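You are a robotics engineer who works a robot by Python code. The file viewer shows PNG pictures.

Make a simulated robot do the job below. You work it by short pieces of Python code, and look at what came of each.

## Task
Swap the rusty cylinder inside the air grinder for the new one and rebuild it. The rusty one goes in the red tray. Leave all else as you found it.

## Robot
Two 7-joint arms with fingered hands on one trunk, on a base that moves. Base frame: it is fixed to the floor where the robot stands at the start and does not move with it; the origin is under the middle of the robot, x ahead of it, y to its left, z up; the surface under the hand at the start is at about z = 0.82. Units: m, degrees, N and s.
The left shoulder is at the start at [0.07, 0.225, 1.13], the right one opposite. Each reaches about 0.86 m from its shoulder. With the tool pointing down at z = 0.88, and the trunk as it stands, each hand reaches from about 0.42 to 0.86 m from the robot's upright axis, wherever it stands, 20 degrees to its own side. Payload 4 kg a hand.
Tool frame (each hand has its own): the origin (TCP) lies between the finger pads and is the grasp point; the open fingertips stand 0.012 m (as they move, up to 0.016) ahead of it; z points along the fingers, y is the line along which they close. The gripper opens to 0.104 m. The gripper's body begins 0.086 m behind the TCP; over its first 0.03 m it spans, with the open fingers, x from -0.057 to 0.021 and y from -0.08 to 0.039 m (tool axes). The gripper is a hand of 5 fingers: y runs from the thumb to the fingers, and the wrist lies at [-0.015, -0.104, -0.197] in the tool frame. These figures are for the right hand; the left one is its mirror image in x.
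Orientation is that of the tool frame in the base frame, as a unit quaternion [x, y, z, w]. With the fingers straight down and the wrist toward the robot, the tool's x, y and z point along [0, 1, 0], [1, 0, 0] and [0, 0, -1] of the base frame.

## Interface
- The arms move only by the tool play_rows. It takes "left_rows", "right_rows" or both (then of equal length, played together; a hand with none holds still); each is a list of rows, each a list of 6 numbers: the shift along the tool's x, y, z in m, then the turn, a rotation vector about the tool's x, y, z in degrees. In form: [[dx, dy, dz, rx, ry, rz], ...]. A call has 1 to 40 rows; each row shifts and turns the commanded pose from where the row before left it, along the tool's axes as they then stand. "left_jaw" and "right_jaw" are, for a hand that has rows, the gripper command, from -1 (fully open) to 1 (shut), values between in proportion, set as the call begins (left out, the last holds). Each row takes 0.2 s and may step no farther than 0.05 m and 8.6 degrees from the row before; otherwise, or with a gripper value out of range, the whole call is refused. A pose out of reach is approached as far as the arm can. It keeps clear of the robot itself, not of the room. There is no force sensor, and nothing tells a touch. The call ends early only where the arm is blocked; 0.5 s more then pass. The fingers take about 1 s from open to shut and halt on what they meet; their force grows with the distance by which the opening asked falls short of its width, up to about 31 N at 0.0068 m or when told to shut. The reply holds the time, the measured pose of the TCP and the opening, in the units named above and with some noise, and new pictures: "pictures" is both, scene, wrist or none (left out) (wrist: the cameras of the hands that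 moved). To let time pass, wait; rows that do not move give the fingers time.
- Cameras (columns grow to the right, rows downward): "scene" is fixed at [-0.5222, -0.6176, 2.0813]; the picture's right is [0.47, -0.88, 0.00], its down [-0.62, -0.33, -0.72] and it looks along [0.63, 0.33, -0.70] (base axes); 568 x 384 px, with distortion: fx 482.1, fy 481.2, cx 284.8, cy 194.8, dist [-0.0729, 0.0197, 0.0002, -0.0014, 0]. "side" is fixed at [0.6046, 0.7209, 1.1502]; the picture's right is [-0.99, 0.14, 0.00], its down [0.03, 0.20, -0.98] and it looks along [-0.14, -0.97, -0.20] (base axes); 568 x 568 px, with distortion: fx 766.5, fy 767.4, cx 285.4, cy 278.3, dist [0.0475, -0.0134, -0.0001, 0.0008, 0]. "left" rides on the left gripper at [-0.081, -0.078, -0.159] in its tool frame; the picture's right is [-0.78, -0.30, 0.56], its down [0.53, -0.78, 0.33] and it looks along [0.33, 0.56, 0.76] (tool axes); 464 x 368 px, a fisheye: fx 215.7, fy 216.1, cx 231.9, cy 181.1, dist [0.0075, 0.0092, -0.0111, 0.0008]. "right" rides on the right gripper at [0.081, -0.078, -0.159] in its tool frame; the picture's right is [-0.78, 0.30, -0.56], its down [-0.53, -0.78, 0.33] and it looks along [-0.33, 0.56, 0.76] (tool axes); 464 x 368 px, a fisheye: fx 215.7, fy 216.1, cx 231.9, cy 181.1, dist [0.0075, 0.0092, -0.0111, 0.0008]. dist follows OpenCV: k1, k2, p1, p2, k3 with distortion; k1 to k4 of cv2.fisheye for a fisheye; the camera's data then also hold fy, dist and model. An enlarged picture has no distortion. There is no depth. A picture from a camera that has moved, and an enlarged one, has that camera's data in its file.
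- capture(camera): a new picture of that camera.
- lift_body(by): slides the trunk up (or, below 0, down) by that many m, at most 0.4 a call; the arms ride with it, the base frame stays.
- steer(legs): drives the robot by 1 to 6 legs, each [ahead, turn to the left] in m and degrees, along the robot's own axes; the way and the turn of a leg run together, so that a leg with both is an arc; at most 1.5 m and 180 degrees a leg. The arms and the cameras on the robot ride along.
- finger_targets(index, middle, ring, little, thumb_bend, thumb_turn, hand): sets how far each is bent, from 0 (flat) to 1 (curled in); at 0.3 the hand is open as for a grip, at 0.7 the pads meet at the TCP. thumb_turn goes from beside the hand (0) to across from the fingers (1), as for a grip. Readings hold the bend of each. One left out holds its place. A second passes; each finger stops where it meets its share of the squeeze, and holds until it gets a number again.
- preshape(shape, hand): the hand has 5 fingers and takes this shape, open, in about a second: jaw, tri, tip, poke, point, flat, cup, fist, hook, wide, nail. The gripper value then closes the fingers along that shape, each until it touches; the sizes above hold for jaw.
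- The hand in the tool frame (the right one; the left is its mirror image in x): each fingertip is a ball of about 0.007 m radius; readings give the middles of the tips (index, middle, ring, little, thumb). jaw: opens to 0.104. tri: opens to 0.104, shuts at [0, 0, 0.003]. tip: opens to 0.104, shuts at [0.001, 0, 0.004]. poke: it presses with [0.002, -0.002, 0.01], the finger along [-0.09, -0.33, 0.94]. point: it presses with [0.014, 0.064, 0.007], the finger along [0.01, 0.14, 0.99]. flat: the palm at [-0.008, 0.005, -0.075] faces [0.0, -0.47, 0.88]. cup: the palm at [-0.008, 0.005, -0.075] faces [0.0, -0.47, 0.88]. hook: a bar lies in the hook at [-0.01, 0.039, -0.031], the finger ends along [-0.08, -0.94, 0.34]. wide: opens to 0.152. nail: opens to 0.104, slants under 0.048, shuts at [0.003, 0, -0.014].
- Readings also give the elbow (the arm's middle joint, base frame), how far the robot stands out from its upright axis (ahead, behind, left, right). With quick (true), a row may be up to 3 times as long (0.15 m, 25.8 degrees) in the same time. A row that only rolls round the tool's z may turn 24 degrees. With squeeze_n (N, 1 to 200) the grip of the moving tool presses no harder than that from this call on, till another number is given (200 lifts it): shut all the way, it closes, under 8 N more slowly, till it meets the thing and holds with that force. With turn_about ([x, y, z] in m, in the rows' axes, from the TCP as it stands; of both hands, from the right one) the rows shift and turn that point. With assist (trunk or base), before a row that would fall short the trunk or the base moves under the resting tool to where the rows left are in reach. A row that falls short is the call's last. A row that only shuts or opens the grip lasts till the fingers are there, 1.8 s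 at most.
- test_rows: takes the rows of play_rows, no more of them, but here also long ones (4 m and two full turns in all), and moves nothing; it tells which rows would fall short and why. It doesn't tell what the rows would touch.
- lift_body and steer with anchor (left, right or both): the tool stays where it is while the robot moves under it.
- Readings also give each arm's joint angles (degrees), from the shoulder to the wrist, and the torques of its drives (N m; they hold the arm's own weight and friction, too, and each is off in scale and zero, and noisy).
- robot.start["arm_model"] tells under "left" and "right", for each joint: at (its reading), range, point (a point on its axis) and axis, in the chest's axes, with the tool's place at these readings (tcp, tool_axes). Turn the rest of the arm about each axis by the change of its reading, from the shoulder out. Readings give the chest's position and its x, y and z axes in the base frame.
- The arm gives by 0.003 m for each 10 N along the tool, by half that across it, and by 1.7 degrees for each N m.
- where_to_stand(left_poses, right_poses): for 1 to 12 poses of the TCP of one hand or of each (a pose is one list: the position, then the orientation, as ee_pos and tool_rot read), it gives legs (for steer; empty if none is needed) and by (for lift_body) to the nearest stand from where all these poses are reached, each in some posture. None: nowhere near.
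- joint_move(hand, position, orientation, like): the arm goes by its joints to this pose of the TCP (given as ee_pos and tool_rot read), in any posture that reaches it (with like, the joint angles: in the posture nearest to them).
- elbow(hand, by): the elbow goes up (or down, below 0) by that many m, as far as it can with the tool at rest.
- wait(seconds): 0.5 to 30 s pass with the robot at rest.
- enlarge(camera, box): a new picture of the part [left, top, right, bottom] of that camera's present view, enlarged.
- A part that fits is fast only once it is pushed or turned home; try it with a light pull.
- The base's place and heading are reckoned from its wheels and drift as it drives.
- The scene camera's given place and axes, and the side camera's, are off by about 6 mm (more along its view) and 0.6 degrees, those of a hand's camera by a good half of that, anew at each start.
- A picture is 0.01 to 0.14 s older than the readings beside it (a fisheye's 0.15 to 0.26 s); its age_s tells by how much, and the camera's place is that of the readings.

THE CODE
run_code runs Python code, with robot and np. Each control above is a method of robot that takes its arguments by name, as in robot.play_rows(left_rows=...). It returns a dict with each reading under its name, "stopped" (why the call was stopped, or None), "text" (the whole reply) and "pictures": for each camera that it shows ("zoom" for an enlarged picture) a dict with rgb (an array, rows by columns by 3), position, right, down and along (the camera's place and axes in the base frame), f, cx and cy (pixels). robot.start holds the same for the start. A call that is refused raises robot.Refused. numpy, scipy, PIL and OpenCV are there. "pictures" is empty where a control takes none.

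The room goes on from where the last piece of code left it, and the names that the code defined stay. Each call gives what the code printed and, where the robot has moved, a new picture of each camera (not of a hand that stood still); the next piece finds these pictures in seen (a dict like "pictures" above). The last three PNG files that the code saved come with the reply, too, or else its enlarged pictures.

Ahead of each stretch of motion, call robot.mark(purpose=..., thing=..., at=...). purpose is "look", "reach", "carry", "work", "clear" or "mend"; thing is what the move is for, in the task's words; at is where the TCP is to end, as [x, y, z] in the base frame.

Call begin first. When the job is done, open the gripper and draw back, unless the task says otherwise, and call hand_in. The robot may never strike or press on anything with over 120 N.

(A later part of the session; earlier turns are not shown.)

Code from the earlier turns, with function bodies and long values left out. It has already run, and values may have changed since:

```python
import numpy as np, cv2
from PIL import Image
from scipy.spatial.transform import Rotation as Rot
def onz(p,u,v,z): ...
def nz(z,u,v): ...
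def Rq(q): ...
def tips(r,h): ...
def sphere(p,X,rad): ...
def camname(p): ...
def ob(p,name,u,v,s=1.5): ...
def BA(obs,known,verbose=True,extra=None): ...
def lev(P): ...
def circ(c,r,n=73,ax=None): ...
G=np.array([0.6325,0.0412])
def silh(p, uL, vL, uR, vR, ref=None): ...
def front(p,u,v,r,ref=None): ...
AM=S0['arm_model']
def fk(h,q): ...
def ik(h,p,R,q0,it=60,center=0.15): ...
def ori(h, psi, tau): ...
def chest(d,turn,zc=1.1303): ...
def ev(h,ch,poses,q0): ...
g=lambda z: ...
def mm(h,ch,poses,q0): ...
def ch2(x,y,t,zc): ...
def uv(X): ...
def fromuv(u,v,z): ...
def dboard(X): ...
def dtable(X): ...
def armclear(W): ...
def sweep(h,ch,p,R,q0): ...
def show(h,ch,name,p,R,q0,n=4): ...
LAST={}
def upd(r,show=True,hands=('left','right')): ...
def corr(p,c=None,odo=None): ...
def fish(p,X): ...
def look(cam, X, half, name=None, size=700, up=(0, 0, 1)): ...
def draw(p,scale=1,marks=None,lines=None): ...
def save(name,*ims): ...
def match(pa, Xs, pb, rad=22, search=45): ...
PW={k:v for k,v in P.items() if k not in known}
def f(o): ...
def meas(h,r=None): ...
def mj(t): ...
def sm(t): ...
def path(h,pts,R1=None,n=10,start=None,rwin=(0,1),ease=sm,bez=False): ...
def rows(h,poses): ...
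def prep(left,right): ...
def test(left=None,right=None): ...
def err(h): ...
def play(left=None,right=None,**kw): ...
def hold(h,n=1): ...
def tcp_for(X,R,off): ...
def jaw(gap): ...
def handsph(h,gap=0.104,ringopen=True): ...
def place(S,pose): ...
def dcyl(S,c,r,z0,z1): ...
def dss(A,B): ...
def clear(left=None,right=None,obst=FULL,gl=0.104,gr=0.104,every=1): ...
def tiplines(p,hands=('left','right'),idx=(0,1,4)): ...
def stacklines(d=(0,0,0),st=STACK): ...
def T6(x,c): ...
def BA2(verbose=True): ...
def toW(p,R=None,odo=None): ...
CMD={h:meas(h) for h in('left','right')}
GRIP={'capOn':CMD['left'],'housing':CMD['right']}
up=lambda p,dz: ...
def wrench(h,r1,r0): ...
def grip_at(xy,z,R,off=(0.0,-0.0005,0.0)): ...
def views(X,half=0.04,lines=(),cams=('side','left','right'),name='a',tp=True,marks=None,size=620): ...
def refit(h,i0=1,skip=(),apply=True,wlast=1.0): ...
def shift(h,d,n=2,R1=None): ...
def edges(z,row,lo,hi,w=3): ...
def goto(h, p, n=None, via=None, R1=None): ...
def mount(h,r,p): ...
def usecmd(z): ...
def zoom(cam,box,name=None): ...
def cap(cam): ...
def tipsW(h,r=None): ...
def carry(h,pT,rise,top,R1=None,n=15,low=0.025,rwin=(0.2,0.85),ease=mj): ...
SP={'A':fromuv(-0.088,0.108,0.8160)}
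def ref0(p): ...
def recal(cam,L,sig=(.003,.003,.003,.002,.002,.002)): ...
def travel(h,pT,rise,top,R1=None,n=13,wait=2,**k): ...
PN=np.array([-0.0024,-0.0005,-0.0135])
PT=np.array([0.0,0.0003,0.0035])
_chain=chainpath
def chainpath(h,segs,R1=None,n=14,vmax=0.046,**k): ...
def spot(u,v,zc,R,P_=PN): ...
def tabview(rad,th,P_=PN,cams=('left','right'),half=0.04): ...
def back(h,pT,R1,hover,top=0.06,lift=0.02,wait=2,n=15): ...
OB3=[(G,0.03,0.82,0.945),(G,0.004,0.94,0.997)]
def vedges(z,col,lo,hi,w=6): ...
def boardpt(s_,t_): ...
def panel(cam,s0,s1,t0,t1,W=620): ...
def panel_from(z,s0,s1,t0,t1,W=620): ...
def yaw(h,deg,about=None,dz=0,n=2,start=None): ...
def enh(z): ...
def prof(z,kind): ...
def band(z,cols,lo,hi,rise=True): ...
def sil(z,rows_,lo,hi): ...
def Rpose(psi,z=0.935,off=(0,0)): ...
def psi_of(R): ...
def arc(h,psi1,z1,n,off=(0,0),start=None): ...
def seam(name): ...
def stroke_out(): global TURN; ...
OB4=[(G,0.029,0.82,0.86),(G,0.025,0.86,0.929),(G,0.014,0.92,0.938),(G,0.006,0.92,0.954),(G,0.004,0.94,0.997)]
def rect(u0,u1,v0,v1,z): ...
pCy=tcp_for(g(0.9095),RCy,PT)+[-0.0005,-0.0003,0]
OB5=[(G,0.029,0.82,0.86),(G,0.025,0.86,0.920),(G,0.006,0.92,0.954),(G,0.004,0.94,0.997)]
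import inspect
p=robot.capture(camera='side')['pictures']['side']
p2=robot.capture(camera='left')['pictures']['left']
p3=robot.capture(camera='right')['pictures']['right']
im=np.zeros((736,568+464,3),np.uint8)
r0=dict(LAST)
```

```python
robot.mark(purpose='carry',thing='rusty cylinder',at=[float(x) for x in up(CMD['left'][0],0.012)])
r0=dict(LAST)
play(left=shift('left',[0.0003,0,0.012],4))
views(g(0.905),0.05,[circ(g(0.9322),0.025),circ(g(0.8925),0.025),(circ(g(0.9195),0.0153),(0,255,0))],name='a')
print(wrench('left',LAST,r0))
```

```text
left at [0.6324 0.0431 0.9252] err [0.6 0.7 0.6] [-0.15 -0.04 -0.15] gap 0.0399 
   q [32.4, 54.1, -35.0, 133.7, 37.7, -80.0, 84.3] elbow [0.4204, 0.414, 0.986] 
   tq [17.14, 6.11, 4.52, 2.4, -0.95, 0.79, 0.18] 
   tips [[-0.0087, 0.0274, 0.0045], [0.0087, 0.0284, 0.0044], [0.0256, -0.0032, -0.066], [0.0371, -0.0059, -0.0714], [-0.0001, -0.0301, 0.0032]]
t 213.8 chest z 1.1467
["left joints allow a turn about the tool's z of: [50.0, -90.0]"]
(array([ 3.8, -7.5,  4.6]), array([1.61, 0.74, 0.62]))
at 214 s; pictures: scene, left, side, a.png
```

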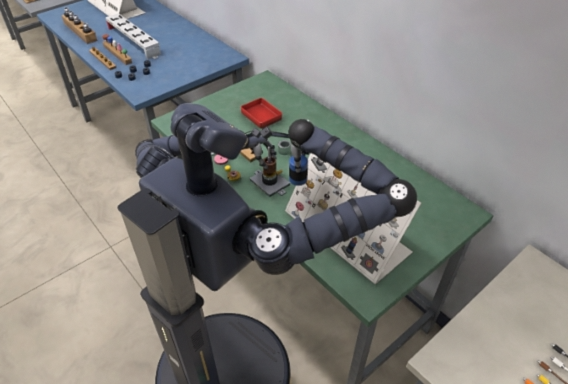

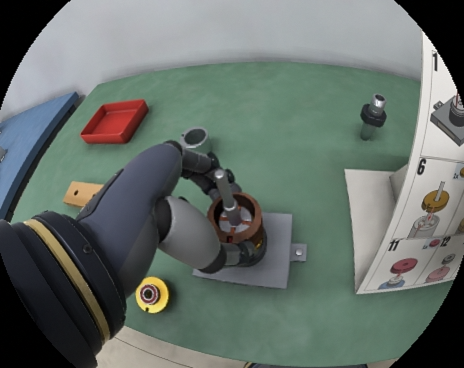

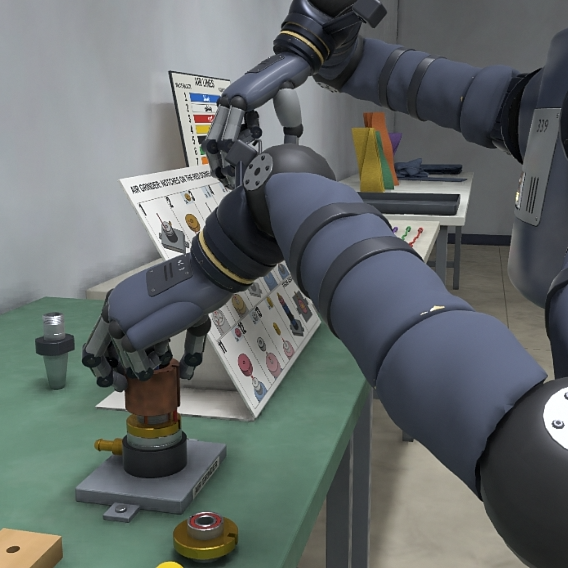

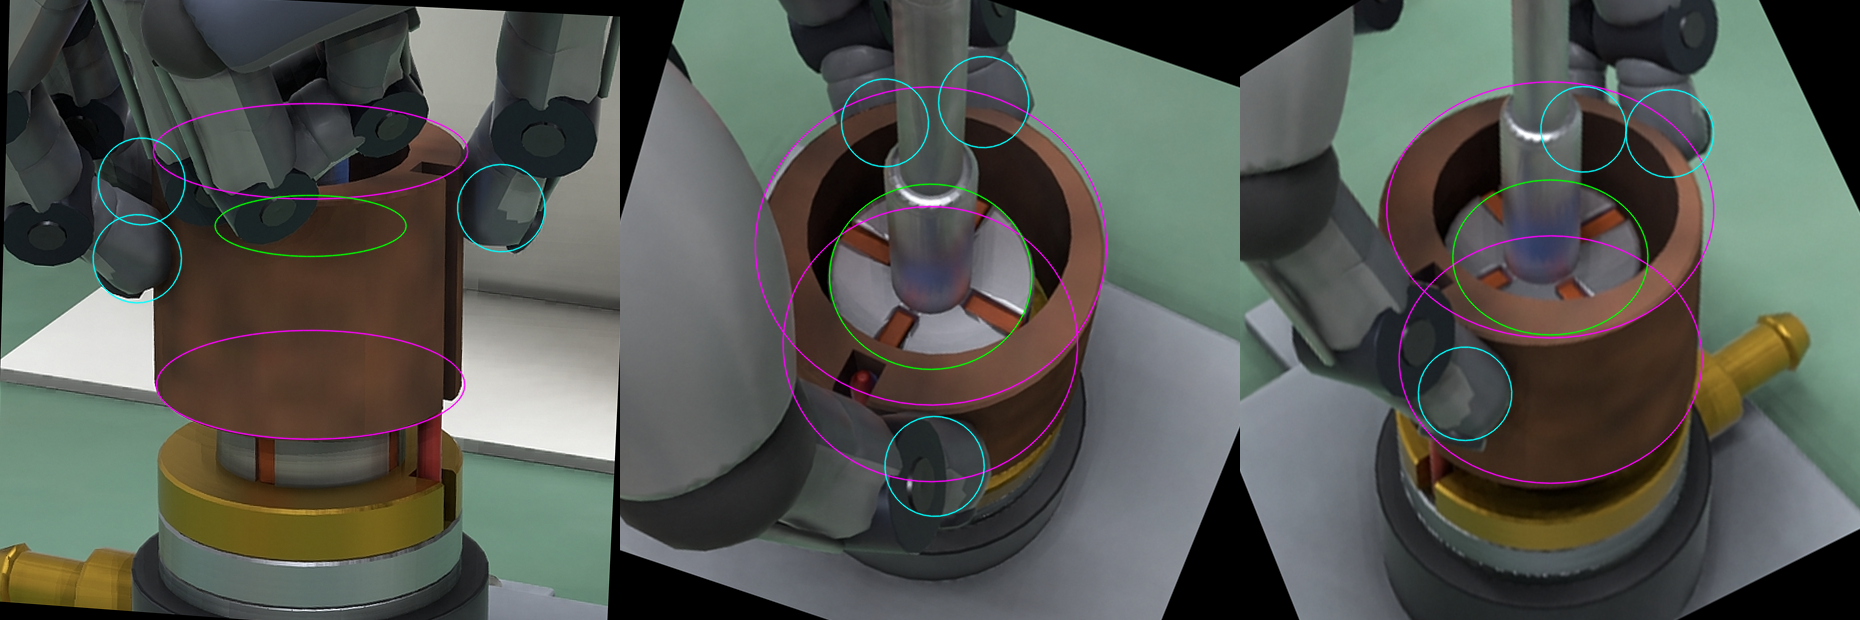

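```python
p0,R0=CMD['left']
offC=R0.T@(np.array(g(0.8925))-p0)   # cylinder bottom centre in the tool frame
print(offC)
RT=ori('left',40,27)
pT=tcp_for(fromuv(0.235,0.348,0.8235+0.0003),RT,offC);print(pT)
a=p0+[-0.0003,0,0.030];b=p0+[-0.0003,0,0.112]
top=b[2]+0.035
ps1=path('left',[a],n=5,ease=lambda t:t*t*(2-t)*0.5+t*0.5)
seg=[[b],[[b[0],b[1],top],[pT[0],pT[1],top],up(pT,0.05)],[pT]]
ps=chainpath('left',[[a]]+seg,RT,n=24,ease=mj,rwin=(0.42,0.85))
for p,R in ps: print(np.round(p,4),round(psi_of(R),1))
test(left=ps)
clear(left=ps,obst=OB5,gl=0.044,gr=0.046,every=2)
```

```text
[0.0134 0.0005 0.0292]
[0.9803 0.2753 0.8559]
[0.6319 0.0425 0.9249] 5.0
[0.6318 0.0425 0.927 ] 5.0
[0.6318 0.0425 0.9321] 5.0
[0.6317 0.0425 0.9413] 5.0
[0.6316 0.0425 0.9553] 5.0
[0.6316 0.0425 0.9743] 5.0
[0.6316 0.0425 0.9984] 5.0
[0.6316 0.0425 1.0275] 5.0
[0.6483 0.0536 1.0484] 5.0
[0.6792 0.0742 1.0537] 5.0
[0.713  0.0968 1.0552] 5.0
[0.7489 0.1208 1.0539] 5.3
[0.7859 0.1455 1.0499] 6.9
[0.823  0.1702 1.043 ] 9.7
[0.8591 0.1944 1.0331] 13.2
[0.8933 0.2172 1.0197] 17.4
[0.924  0.2377 1.0024] 21.8
[0.9496 0.2547 0.981 ] 26.3
[0.968  0.267  0.9559] 30.6
[0.9778 0.2736 0.9295] 34.4
[0.9803 0.2753 0.9056] 37.4
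[0.9803 0.2753 0.8866] 39.3
[0.9803 0.2753 0.8726] 40.0
[0.9803 0.2753 0.8634] 40.0
[0.9803 0.2753 0.8583] 40.0
[0.9803 0.2753 0.8562] 40.0
[0.9803 0.2753 0.8559] 40.0
left_rows 27 max step 0.0451 4.49
every row is in reach
left fingertips at the last pose, as now bent (base frame): [[1.009, 0.289, 0.856], [0.999, 0.302, 0.848], [0.945, 0.317, 0.903], [0.935, 0.326, 0.902], [0.959, 0.259, 0.853]]
 0 hands  108 | L [0.632 0.042 0.925] board  132 table   85 obst   -2
 2 hands  107 | L [0.632 0.042 0.932] board  132 table   92 obst   -1
 4 hands  106 | L [0.632 0.042 0.955] board  134 table  115 obst   16
 6 hands  111 | L [0.632 0.042 0.998] board  141 table  158 obst   18
 8 hands  136 | L [0.648 0.054 1.048] board  161 table  208 obst   43
10 hands  197 | L [0.713 0.097 1.055] board  211 table  215 obst   82
12 hands  266 | L [0.786 0.145 1.05 ] board  276 table  210 obst  156
14 hands  335 | L [0.859 0.194 1.033] board  323 table  193 obst  237
16 hands  398 | L [0.924 0.238 1.002] board  369 table  162 obst  289
18 hands  428 | L [0.968 0.267 0.956] board  402 table  116 obst  294
20 hands  428 | L [0.98  0.275 0.906] board  403 table   65 obst  277
22 hands  427 | L [0.98  0.275 0.873] board  398 table   32 obst  265
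24 hands  430 | L [0.98  0.275 0.858] board  399 table   18 obst  260
26 hands  430 | L [0.98  0.275 0.856] board  399 table   16 obst  259
at 214 s; pictures: scene, side
```

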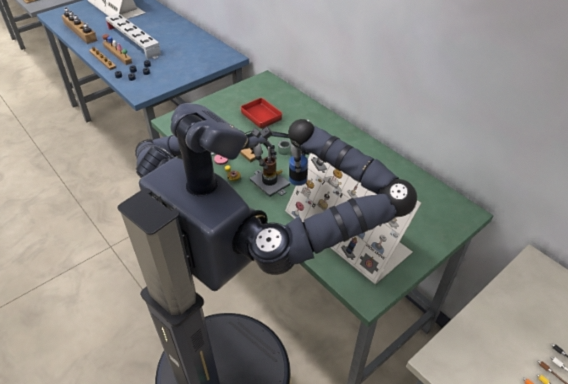

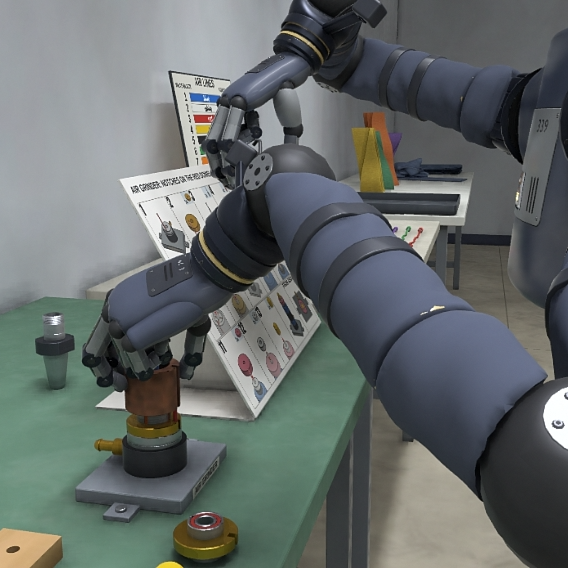

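```python
b=p0+[-0.0003,0,0.116];top=b[2]+0.05
seg=[[b],[[b[0],b[1],top],[pT[0],pT[1],top-0.03],up(pT,0.05)],[pT]]
ps=chainpath('left',[[a]]+seg,RT,n=28,ease=mj,rwin=(0.42,0.85))
print(np.round([p for p,R in ps[5:11]],4))
robot.mark(purpose='carry',thing='rusty cylinder',at=[float(x) for x in pT])
r0=dict(LAST)
play(left=ps)
cT=fromuv(0.235,0.348,0.8235)
views(up(cT,0.02),0.09,[circ(cT,0.025),circ(up(cT,0.0397),0.025)],cams=('left','right','scene'),name='a')
```

```text
[[0.6316 0.0425 0.9703]
 [0.6316 0.0425 0.9926]
 [0.6316 0.0425 1.0197]
 [0.6358 0.0453 1.0494]
 [0.6636 0.0638 1.06  ]
 [0.6956 0.0852 1.0628]]
left at [0.9818 0.2748 0.8593] err [ 1.5 -0.5  3.4] [ 0.03 -0.01 -0.35] gap 0.0395 
   q [60.8, 35.0, -34.6, 39.4, 33.8, -49.6, 58.5] elbow [0.5246, 0.3023, 1.0256] 
   tq [24.86, 5.02, 2.13, 2.72, -0.4, 0.41, 0.09] 
   tips [[-0.0087, 0.0274, 0.0045], [0.0085, 0.027, 0.0035], [0.0256, -0.0032, -0.066], [0.0371, -0.0059, -0.0714], [-0.0001, -0.0301, 0.0032]]
t 219.6 chest z 1.1463
["left joints allow a turn about the tool's z of: [30.0, -20.0]"]
at 220 s; pictures: scene, left, side, a.png
```

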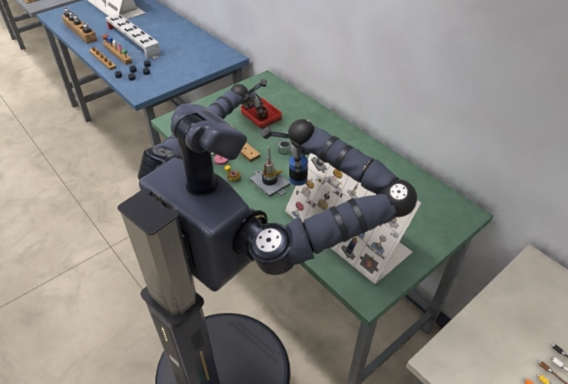

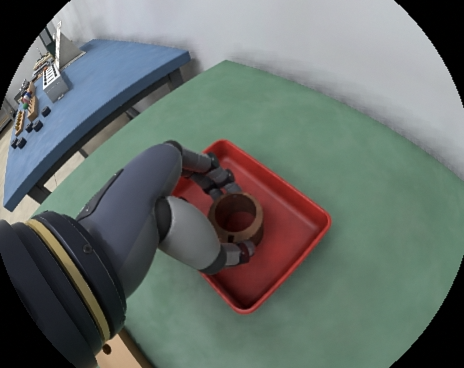

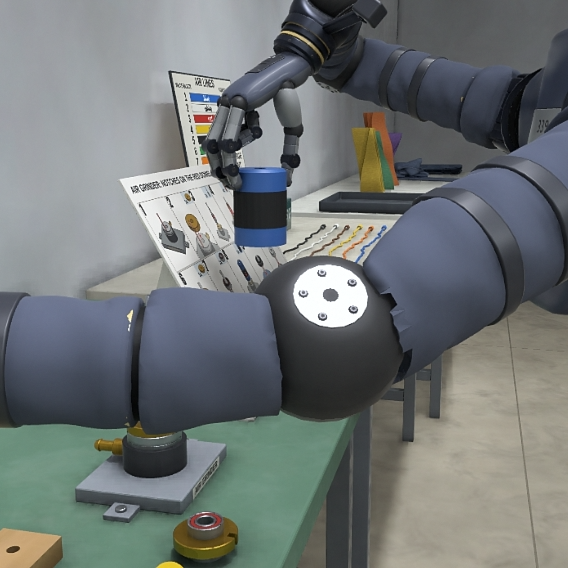

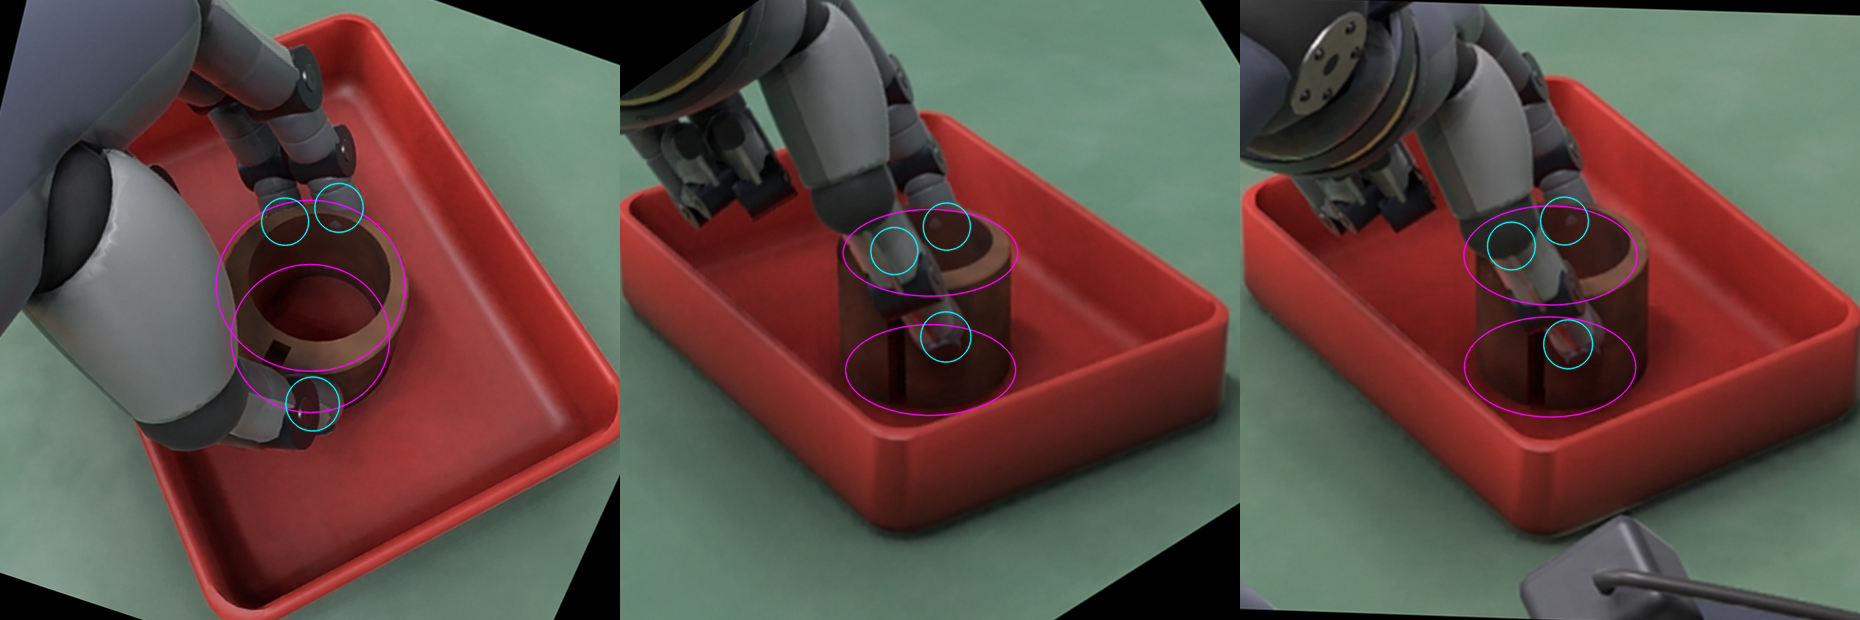

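```python
NC=np.array([0.822,0.078,0.8208])
def notchl(c,az,z0,z1,r0=0.0192,r1=0.025,w=0.0025):
    e=np.array([np.cos(np.radians(az)),np.sin(np.radians(az)),0]);t=np.array([-e[1],e[0],0]);c=np.array([c[0],c[1],0])
    P=lambda r,s,z:c+r*e+s*t+[0,0,z]
    return [(np.array([P(r1,w,z0),P(r1,w,z1),P(r0,w,z1),P(r0,-w,z1),P(r1,-w,z1),P(r1,-w,z0)]),(255,255,0))]
def cyll(c,az,z0):
    e=np.array([np.cos(np.radians(az)),np.sin(np.radians(az)),0]);c0=np.array([c[0],c[1],z0]);c1=up(c0,0.0397)
    return [circ(c0,0.025),circ(c1,0.025),(circ(c1-0.003*e,0.019),(0,255,0))]+notchl(c,az,z0,z0+0.0397)
views(up(NC,0.02),0.045,cyll(NC,58.8,0.8208),cams=('right','scene','left'),name='a',tp=False)
views(g(0.91),0.05,[circ(g(0.8805),0.025),(circ(g(0.9195),0.0153),(0,255,0))],cams=('right','scene'),name='b',tp=False)
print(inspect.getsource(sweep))
```

```text
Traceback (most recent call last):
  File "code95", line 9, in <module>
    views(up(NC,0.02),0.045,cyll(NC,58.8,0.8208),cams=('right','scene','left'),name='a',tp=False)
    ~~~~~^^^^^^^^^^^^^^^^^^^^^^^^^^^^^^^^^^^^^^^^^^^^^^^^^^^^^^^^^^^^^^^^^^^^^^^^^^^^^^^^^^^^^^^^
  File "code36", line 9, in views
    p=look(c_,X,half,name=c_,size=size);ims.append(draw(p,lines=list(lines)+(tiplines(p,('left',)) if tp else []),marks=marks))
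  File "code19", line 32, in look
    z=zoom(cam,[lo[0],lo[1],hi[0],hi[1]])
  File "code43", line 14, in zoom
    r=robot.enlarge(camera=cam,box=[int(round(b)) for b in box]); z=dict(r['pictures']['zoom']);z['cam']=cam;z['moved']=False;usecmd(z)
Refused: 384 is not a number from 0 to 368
at 220 s; pictures: 525_zoom.png, 527_zoom.png
```

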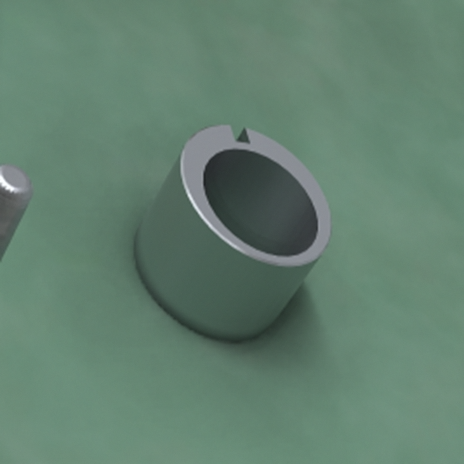

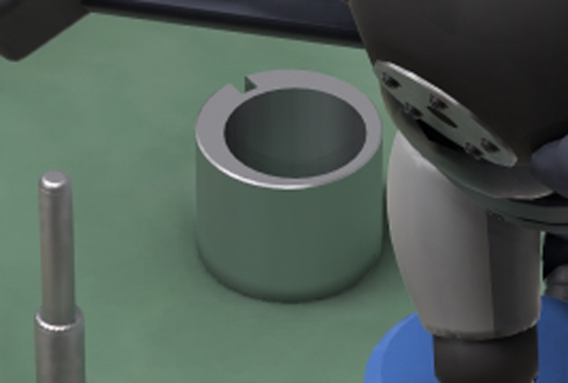

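```python
views(up(NC,0.02),0.045,cyll(NC,58.8,0.8208),cams=('right','scene'),name='a',tp=False,size=800)
views(g(0.91),0.045,[circ(g(0.8805),0.025),(circ(g(0.9195),0.0153),(0,255,0))],cams=('right','scene'),name='b',tp=False,size=800)
```

```text
at 220 s; pictures: a.png, b.png
```

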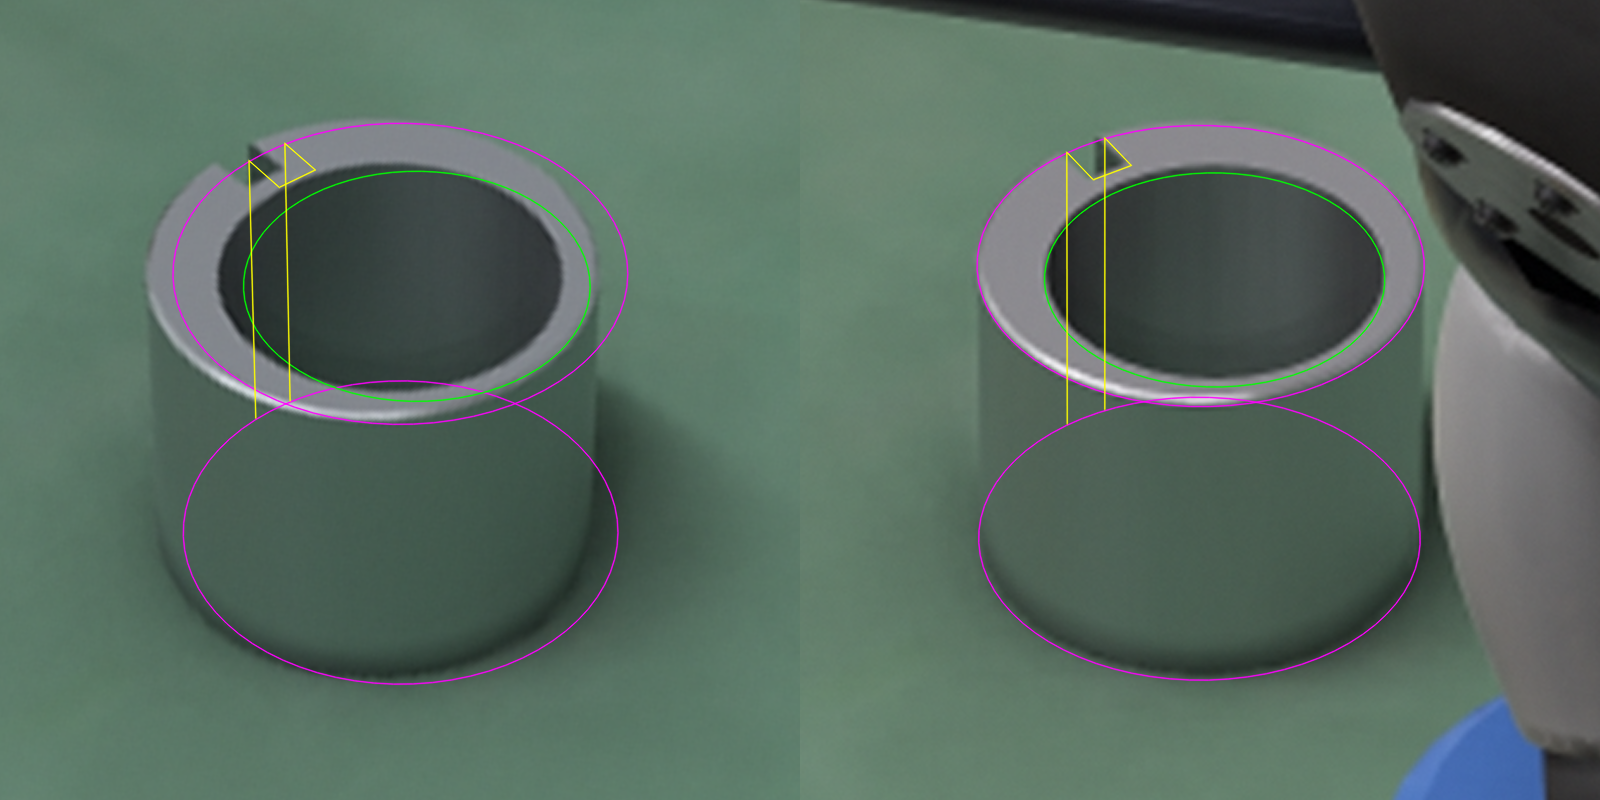

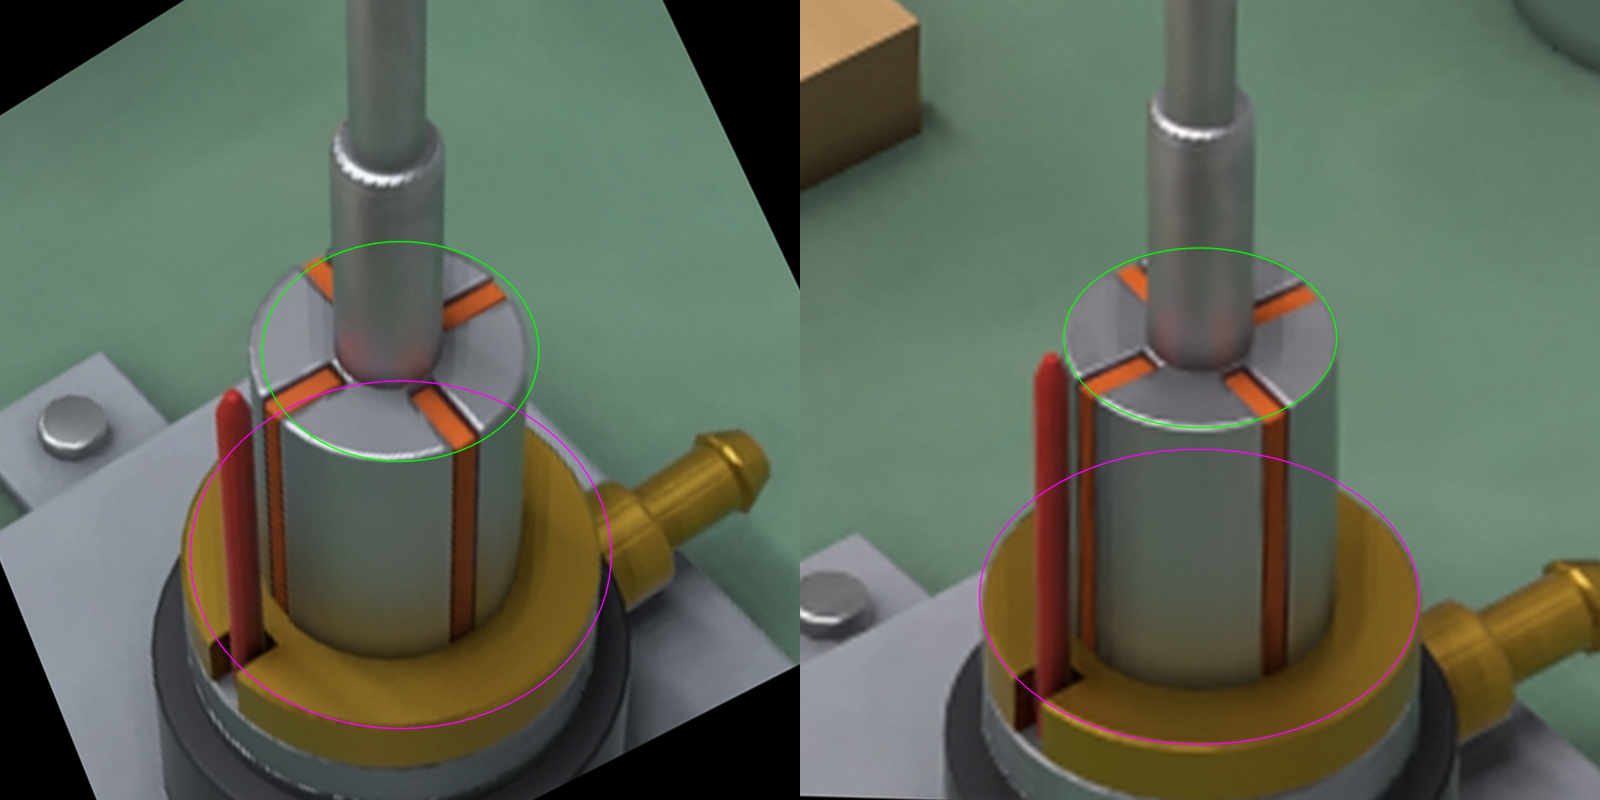

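```python
pS=look('scene',up(NC,0.04),0.035,size=900);pD=look('scene',g(0.905),0.035,size=900)
save('a',draw(pS),draw(pD))
ch=(np.array(LAST['chest position']),np.array(LAST['chest axes']).T)
q0=np.array(LAST['left_joint angles'])
print(AM['left']['range'])
for tau in (24,27):
  for psi in (-50,-60,-70,-80):
    R=ori('left',psi,tau);show('left',ch,f'pick psi{psi} tau{tau}',tcp_for(up(NC,0.029),R,PT),R,[30,54,-35,100,35,-60,40])
    R=ori('left',psi+96.5,tau)
    for z in(0.9095,1.04): show('left',ch,f'   place z{z}',tcp_for(g(z),R,PT),R,[30.6,54.3,-35.7,133.4,35.8,-78.2,84.6])
```

```text
[[-66.0, 170.0], [-23.0, 147.0], [-147.0, 147.0], [2.0, 144.0], [-164.0, 164.0], [-115.0, 115.0], [-172.0, 172.0]]
pick psi-50 tau24: wrist [0.83 0.22 1.03] best q [70, 39, -69, 49, 113, -64, -31] | [ez 1.17 m6/j3 c15] [ez 0.99 m15/j6 c11] [ez 1.06 m47/j4 c15] [ez 1.10 m28/j5 c15] [ez 1.14 m2/j5 c15]
   place z0.9095: wrist [0.49 0.03 1.09] best q [92, 43, -105, 131, 45, -101, 158] | [ez 1.04 m0/j6 c15] [ez 1.08 m5/j6 c15] [ez 1.15 m13/j4 c15] [ez 1.20 m8/j7 c15] [ez 1.25 m1/j7 c15]
   place z1.04: wrist [0.49 0.03 1.22] best q [119, 42, -106, 131, 70, -99, 152] | [ez 1.42 m2/j3 c21] [ez 1.36 m13/j4 c21] [ez 1.27 m13/j4 c21] [ez 1.22 m8/j6 c21] [ez 1.20 m4/j6 c21]
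pick psi-60 tau24: wrist [0.85 0.22 1.03] best q [77, 33, -86, 35, 130, -71, -48] | [ez 1.12 m2/j5 c15] [ez 1.11 m15/j5 c15] [ez 1.08 m33/j4 c15] [ez 1.02 m15/j6 c14] [ez 1.15 m2/j3 c15]
   place z0.9095: wrist [0.49 0.06 1.09] best q [69, 49, -80, 134, 33, -104, 134] | [ez 0.94 m0/j6 c11] [ez 1.00 m5/j6 c15] [ez 1.06 m10/j4 c17] [ez 1.17 m10/j4 c17] [ez 1.29 m3/j7 c17]
   place z1.04: wrist [0.49 0.06 1.22] best q [107, 49, -92, 133, 63, -101, 138] | [ez 1.41 m1/j3 c23] [ez 1.32 m11/j4 c23] [ez 1.21 m11/j4 c23] [ez 1.17 m7/j6 c23] [ez 1.13 m0/j6 c23]
pick psi-70 tau24 unreachable
   place z0.9095: wrist [0.5  0.08 1.09] best q [13, -11, -5, 135, -21, -104, 38] | [ez 0.84 m5/j2 c10] [ez 0.84 m9/j4 c9] [ez 1.02 m9/j4 c18] [ez 1.30 m0/j3 c19]
   place z1.04: wrist [0.5  0.08 1.22] best q [85, 52, -69, 134, 56, -104, 120] | [ez 1.38 m2/j3 c24] [ez 1.25 m10/j4 c24] [ez 1.14 m10/j4 c24] [ez 1.09 m4/j6 c23] [ez 1.07 m1/j6 c21]
pick psi-80 tau24 unreachable
   place z0.9095: wrist [0.51 0.1  1.09] best q [17, 17, -14, 135, 8, -105, 60] | [ez 0.85 m5/j2 c9] [ez 0.83 m9/j6 c9] [ez 0.85 m9/j4 c10] [ez 1.06 m9/j4 c20] [ez 1.28 m2/j3 c20]
   place z1.04: wrist [0.51 0.1  1.22] best q [70, 52, -51, 134, 54, -102, 103] | [ez 1.36 m3/j3 c25] [ez 1.22 m10/j4 c25] [ez 1.09 m10/j4 c23] [ez 1.04 m6/j6 c18] [ez 1.02 m2/j6 c16]
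pick psi-50 tau27: wrist [0.83 0.23 1.02] best q [72, 38, -75, 45, 121, -65, -34] | [ez 1.16 m3/j3 c14] [ez 1.00 m15/j6 c12] [ez 1.07 m43/j4 c14] [ez 1.10 m25/j5 c14] [ez 1.13 m6/j5 c14]
   place z0.9095 unreachable
   place z1.04: wrist [0.48 0.04 1.21] best q [116, 44, -104, 133, 67, -100, 154] | [ez 1.41 m4/j3 c22] [ez 1.35 m11/j4 c22] [ez 1.25 m11/j4 c22] [ez 1.21 m7/j6 c22] [ez 1.19 m3/j6 c22]
pick psi-60 tau27: wrist [0.86 0.22 1.02] best q [78, 29, -91, 27, 138, -75, -51] | [ez 1.10 m6/j5 c14] [ez 1.10 m13/j5 c14] [ez 1.09 m25/j4 c14] [ez 1.03 m18/j6 c14] [ez 1.12 m4/j3 c14]
   place z0.9095: wrist [0.49 0.06 1.08] best q [12, -7, -11, 135, -26, -105, 53] | [ez 1.28 m1/j7 c18] [ez 1.01 m9/j6 c17] [ez 0.83 m9/j4 c10] [ez 0.83 m9/j4 c10] [ez 0.84 m4/j2 c10]
   place z1.04: wrist [0.49 0.06 1.21] best q [96, 50, -82, 135, 57, -105, 136] | [ez 1.39 m4/j3 c23] [ez 1.28 m9/j4 c23] [ez 1.17 m9/j4 c23] [ez 1.13 m3/j6 c23] [ez 1.11 m0/j6 c23]
pick psi-70 tau27 unreachable
   place z0.9095: wrist [0.49 0.09 1.08] best q [17, 18, -19, 136, 1, -107, 72] | [ez 1.27 m4/j3 c19] [ez 1.07 m8/j4 c19] [ez 0.85 m8/j4 c10] [ez 0.83 m8/j4 c10] [ez 0.85 m0/j2 c10]
   place z1.04: wrist [0.49 0.09 1.21] best q [74, 51, -57, 136, 51, -107, 117] | [ez 1.36 m5/j3 c25] [ez 1.23 m8/j4 c25] [ez 1.10 m8/j4 c24] [ez 1.08 m5/j6 c21] [ez 1.05 m1/j6 c19]
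pick psi-80 tau27 unreachable
   place z0.9095: wrist [0.5  0.11 1.08] best q [13, 3, -4, 136, 1, -104, 45] | [ez 1.25 m5/j3 c20] [ez 1.03 m8/j4 c19] [ez 0.83 m8/j4 c10] [ez 0.83 m8/j4 c10] [ez 0.85 m2/j2 c10]
   place z1.04: wrist [0.5  0.11 1.21] best q [60, 49, -40, 136, 50, -105, 100] | [ez 1.35 m1/j3 c26] [ez 1.20 m8/j4 c26] [ez 1.05 m8/j4 c19] [ez 1.03 m7/j6 c17] [ez 1.00 m3/j6 c15]
at 220 s; pictures: a.png
```

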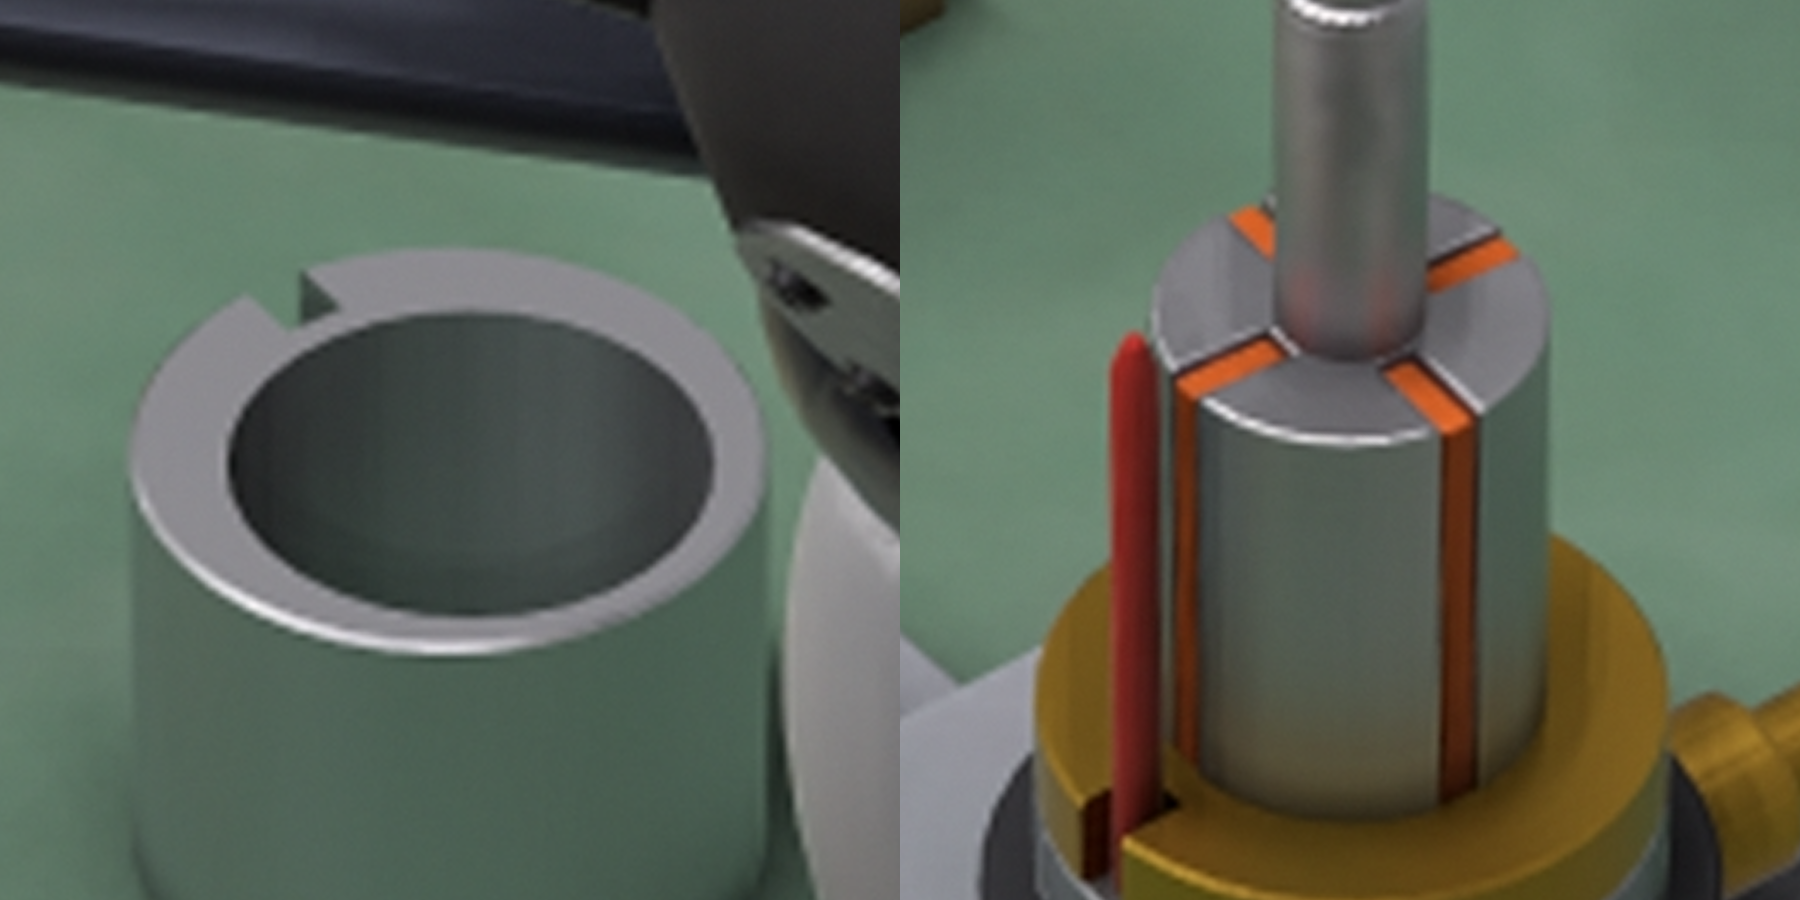

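```python
qS=corr(pS);qD=corr(pD)
def fitc(q,px,z):
    X=np.array([onz(q,u,v,z) for u,v in px])[:,:2];A=np.c_[2*X,np.ones(len(X))];s=np.linalg.lstsq(A,(X**2).sum(1),rcond=None)[0];return s[:2],np.sqrt(s[2]+s[:2]@s[:2])
az=lambda d:np.degrees(np.arctan2(d[1],d[0]))
c,r=fitc(qS,[(130,465),(769,445),(455,247),(445,657),(245,295),(301,271)],0.8605);print(c,r)
cb,rb=fitc(qS,[(227,465),(714,462),(470,311),(470,615)],0.8605);print('bore',cb,rb,np.linalg.norm(cb-c),az(c-cb))
N=[onz(qS,u,v,0.8605)[:2] for u,v in[(245,295),(301,271),(285,331),(340,308)]]
print([ (round(az(n-c),1),round(np.linalg.norm(n-c)*1000,1)) for n in N],np.linalg.norm(N[0]-N[1]),np.linalg.norm(N[2]-N[3]))
cr,rr=fitc(qD,[(1150-900,315),(1550-900,312),(1350-900,446)],0.9198);print('rotor',cr-G,rr)
cp,rp=fitc(qD,[(1035-900,715),(1668-900,715),(1080-900,808),(1125-900,840)],0.8805);print('plate',cp-G,rp)
for nm,(u,v,z) in dict(n1=(1080,808,.8805),n2=(1125,840,.8805),n3=(1180,803,.8805),tip=(1134,333,.928),dl=(1110,400,.921),dr=(1159,400,.921)).items():
    d=onz(qD,u-900,v,z)[:2]-G;print(nm,round(az(d),1),round(np.linalg.norm(d)*1000,1))
```

```text
[0.8224 0.0782] 0.025129719814003908
bore [0.8218 0.0761] 0.018864684003677933 0.0021960363888031444 75.77873050433236
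[(np.float64(67.4), np.float64(25.1)), (np.float64(55.2), np.float64(25.2)), (np.float64(68.7), np.float64(19.6)), (np.float64(53.5), np.float64(19.6))] 0.0053287917438993426 0.005183852701412504
rotor [-0.0006 -0.0004] 0.015466184698991112
plate [-0.0005 -0.0005] 0.025014844743478294
n1 154.6 25.5
n2 166.2 25.2
n3 166.5 19.1
tip 156.8 20.7
dl 153.6 22.2
dr 159.8 19.1
at 220 s; pictures: none, as the robot has not moved
```

```python
NC=np.array([0.8224,0.0782,0.8208])
SPN=[(G,0.006,0.92,0.954),(G,0.004,0.94,0.997)]
for tau in(18,20,22,24,27):
    R=ori('left',38,tau);p=tcp_for(g(0.9095),R,PT)
    print(tau,[round(min(dcyl(place(handsph('left',gp),(p,R)),*o) for o in SPN)*1000,1) for gp in(0.044,0.064)])
for psi,tau in((-58,22),(-62,22),(-58,24),(-54,22)):
    Rp=ori('left',psi,tau);pp=tcp_for(up(NC,0.029),Rp,PT);Rq_=ori('left',psi+96.2,tau);pq=tcp_for(g(0.9095),Rq_,PT)
    p0=CMD['left'][0]
    A=chainpath('left',[[up(p0,0.05)],[up(p0,0.09),up(pp,0.10),up(pp,0.05)],[pp]],Rp,n=8,vmax=0.2,rwin=(0.15,0.85),ease=lambda t:t) if 0 else _chain('left',[[up(p0,0.05)],[up(p0,0.09),up(pp,0.10),up(pp,0.05)],[pp]],Rp,n=12,rwin=(0.15,0.85),ease=lambda t:t)
    B=_chain('left',[[up(pp,0.03)],[up(pp,0.2),up(pq,0.17),up(pq,0.125)]],Rq_,n=14,rwin=(0.05,0.95),ease=lambda t:t,start=(pp,Rp))
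    C=path('left',[pq],n=4,start=B[-1],ease=lambda t:t)
    print(psi,tau);test(left=A+B+C)
```

```text
18 [np.float64(7.4), np.float64(7.4)]
20 [np.float64(10.2), np.float64(10.2)]
22 [np.float64(13.1), np.float64(13.1)]
24 [np.float64(15.3), np.float64(16.0)]
27 [np.float64(15.5), np.float64(20.5)]
-58 22
left_rows 30 max step 0.0313 17.19
every row is in reach
left fingertips at the last pose, as now bent (base frame): [[0.66, 0.055, 0.912], [0.651, 0.068, 0.906], [0.6, 0.081, 0.965], [0.591, 0.09, 0.965], [0.61, 0.027, 0.91]]
-62 22
left_rows 30 max step 0.0312 17.89
every row is in reach
left fingertips at the last pose, as now bent (base frame): [[0.661, 0.054, 0.913], [0.652, 0.067, 0.906], [0.603, 0.084, 0.965], [0.594, 0.094, 0.965], [0.609, 0.029, 0.91]]
-58 24
left_rows 30 max step 0.0312 17.18
every row is in reach
left fingertips at the last pose, as now bent (base frame): [[0.66, 0.056, 0.913], [0.651, 0.068, 0.906], [0.599, 0.083, 0.963], [0.59, 0.092, 0.963], [0.61, 0.027, 0.911]]
-54 22
left_rows 30 max step 0.0312 16.49
every row is in reach
left fingertips at the last pose, as now bent (base frame): [[0.659, 0.057, 0.913], [0.649, 0.069, 0.906], [0.598, 0.079, 0.965], [0.588, 0.087, 0.965], [0.611, 0.025, 0.91]]
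at 220 s; pictures: scene, side
```

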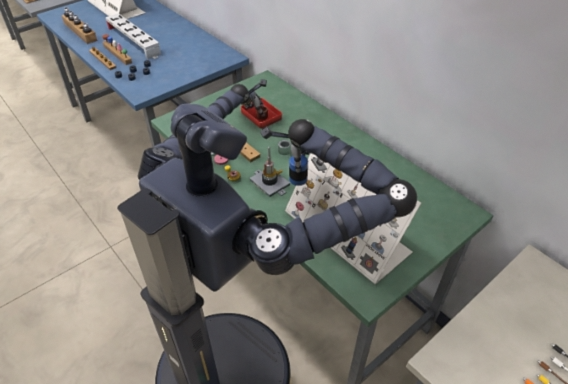

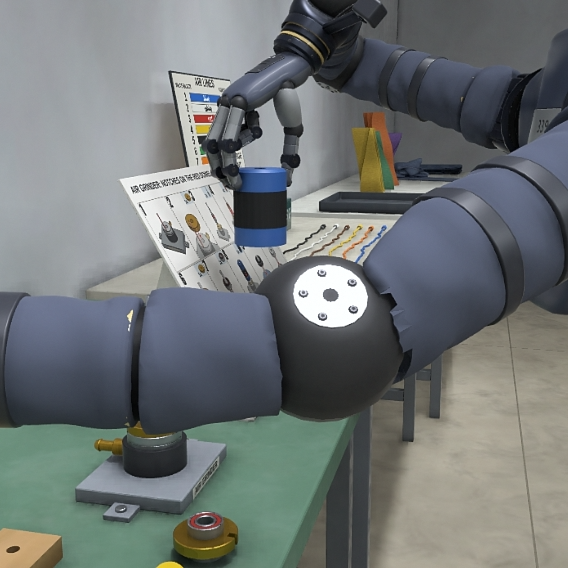

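```python
Rp=ori('left',-56,22);pp=tcp_for(up(NC,0.0275),Rp,PT)+[-0.0005,0,0];print(pp)
p0=CMD['left'][0]
ps=hold('left',3)+chainpath('left',[[up(p0,0.035)],[up(p0,0.085),up(pp,0.095),up(pp,0.04)],[pp]],Rp,n=18,rwin=(0.15,0.85),ease=mj)
OBN=OB5+[(NC[:2],0.025,0.82,0.861)]
clear(left=ps,obst=OBN,gl=0.066,gr=0.046,every=3);test(left=ps)
```

```text
[0.8228 0.0792 0.8515]
 0 hands  430 | L [0.98  0.275 0.856] board  399 table   16 obst  181
 3 hands  430 | L [0.98  0.275 0.856] board  399 table   16 obst  181
 6 hands  428 | L [0.98  0.275 0.867] board  399 table   27 obst  181
 9 hands  436 | L [0.977 0.271 0.903] board  406 table   63 obst  181
12 hands  399 | L [0.94  0.225 0.925] board  360 table   87 obst  140
15 hands  341 | L [0.891 0.165 0.931] board  308 table   93 obst   92
18 hands  294 | L [0.845 0.107 0.921] board  265 table   83 obst   56
21 hands  284 | L [0.823 0.079 0.885] board  251 table   47 obst   15
24 hands  296 | L [0.823 0.079 0.857] board  257 table   19 obst    7
27 hands  297 | L [0.823 0.079 0.852] board  257 table   14 obst    6
left_rows 28 max step 0.0265 8.23
every row is in reach
left fingertips at the last pose, as now bent (base frame): [[0.831, 0.055, 0.851], [0.844, 0.064, 0.845], [0.862, 0.113, 0.903], [0.871, 0.122, 0.903], [0.807, 0.108, 0.849]]
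at 220 s; pictures: scene, side
```

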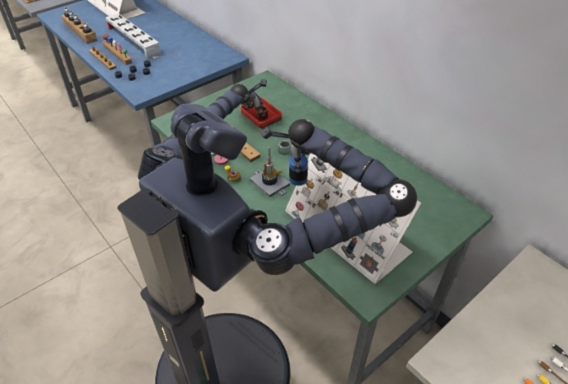

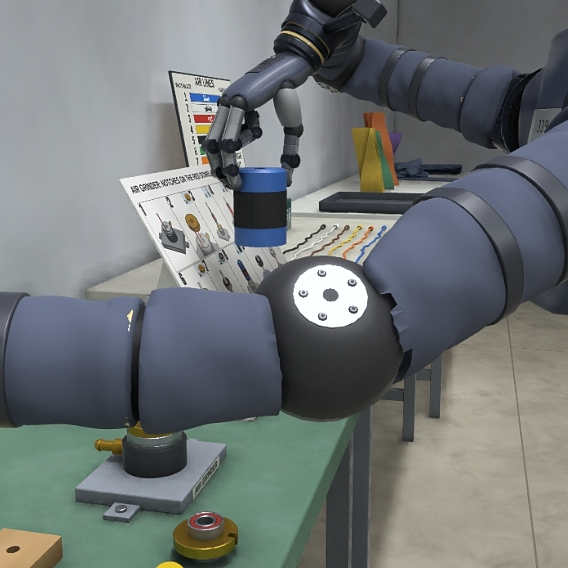

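```python
robot.mark(purpose='clear',thing='rusty cylinder',at=[float(x) for x in p0])
play(left=hold('left',1),left_jaw=jaw(0.066))
robot.mark(purpose='reach',thing='new cylinder',at=[float(x) for x in pp])
play(left=ps[3:])
views(up(NC,0.025),0.05,cyll(NC,61.3,0.8208),cams=('left','right','scene'),name='a')
views(up(cT,0.02),0.09,[],cams=('scene',),name='b',tp=False)
```

```text
left at [0.983  0.2748 0.8566] err [ 2.6 -0.5  0.6] [ 0.07  0.09 -0.36] gap 0.0666 
   q [60.8, 34.8, -34.5, 39.0, 33.8, -49.5, 58.5] elbow [0.5276, 0.3028, 1.0234] 
   tq [27.86, 5.28, 2.11, 4.64, -0.42, 0.77, 0.17] 
   tips [[-0.008, 0.0399, 0.0043], [0.008, 0.0397, 0.0039], [0.0254, -0.0061, -0.0567], [0.0372, -0.0081, -0.0642], [0.0004, -0.0411, 0.0029]]
t 221.1 chest z 1.1462
["left joints allow a turn about the tool's z of: [30.0, -20.0]"]
left at [0.8236 0.0781 0.8514] err [ 0.8 -1.1 -0.1] [-0.06 -0.09 -0.07] gap 0.0666 
   q [60.3, 28.7, -33.1, 43.0, 82.4, -80.8, -37.7] elbow [0.5344, 0.2696, 1.0181] 
   tq [27.33, 3.25, 2.54, 4.78, 0.71, 0.42, 0.21] 
   tips [[-0.008, 0.0399, 0.0043], [0.008, 0.0397, 0.0039], [0.0251, -0.0073, -0.0555], [0.0365, -0.0083, -0.0623], [0.0004, -0.0411, 0.0029]]
t 226.3 chest z 1.1468
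["left joints allow a turn about the tool's z of: [10.0, -130.0]"]
at 226 s; pictures: scene, left, side, a.png, b.png
```

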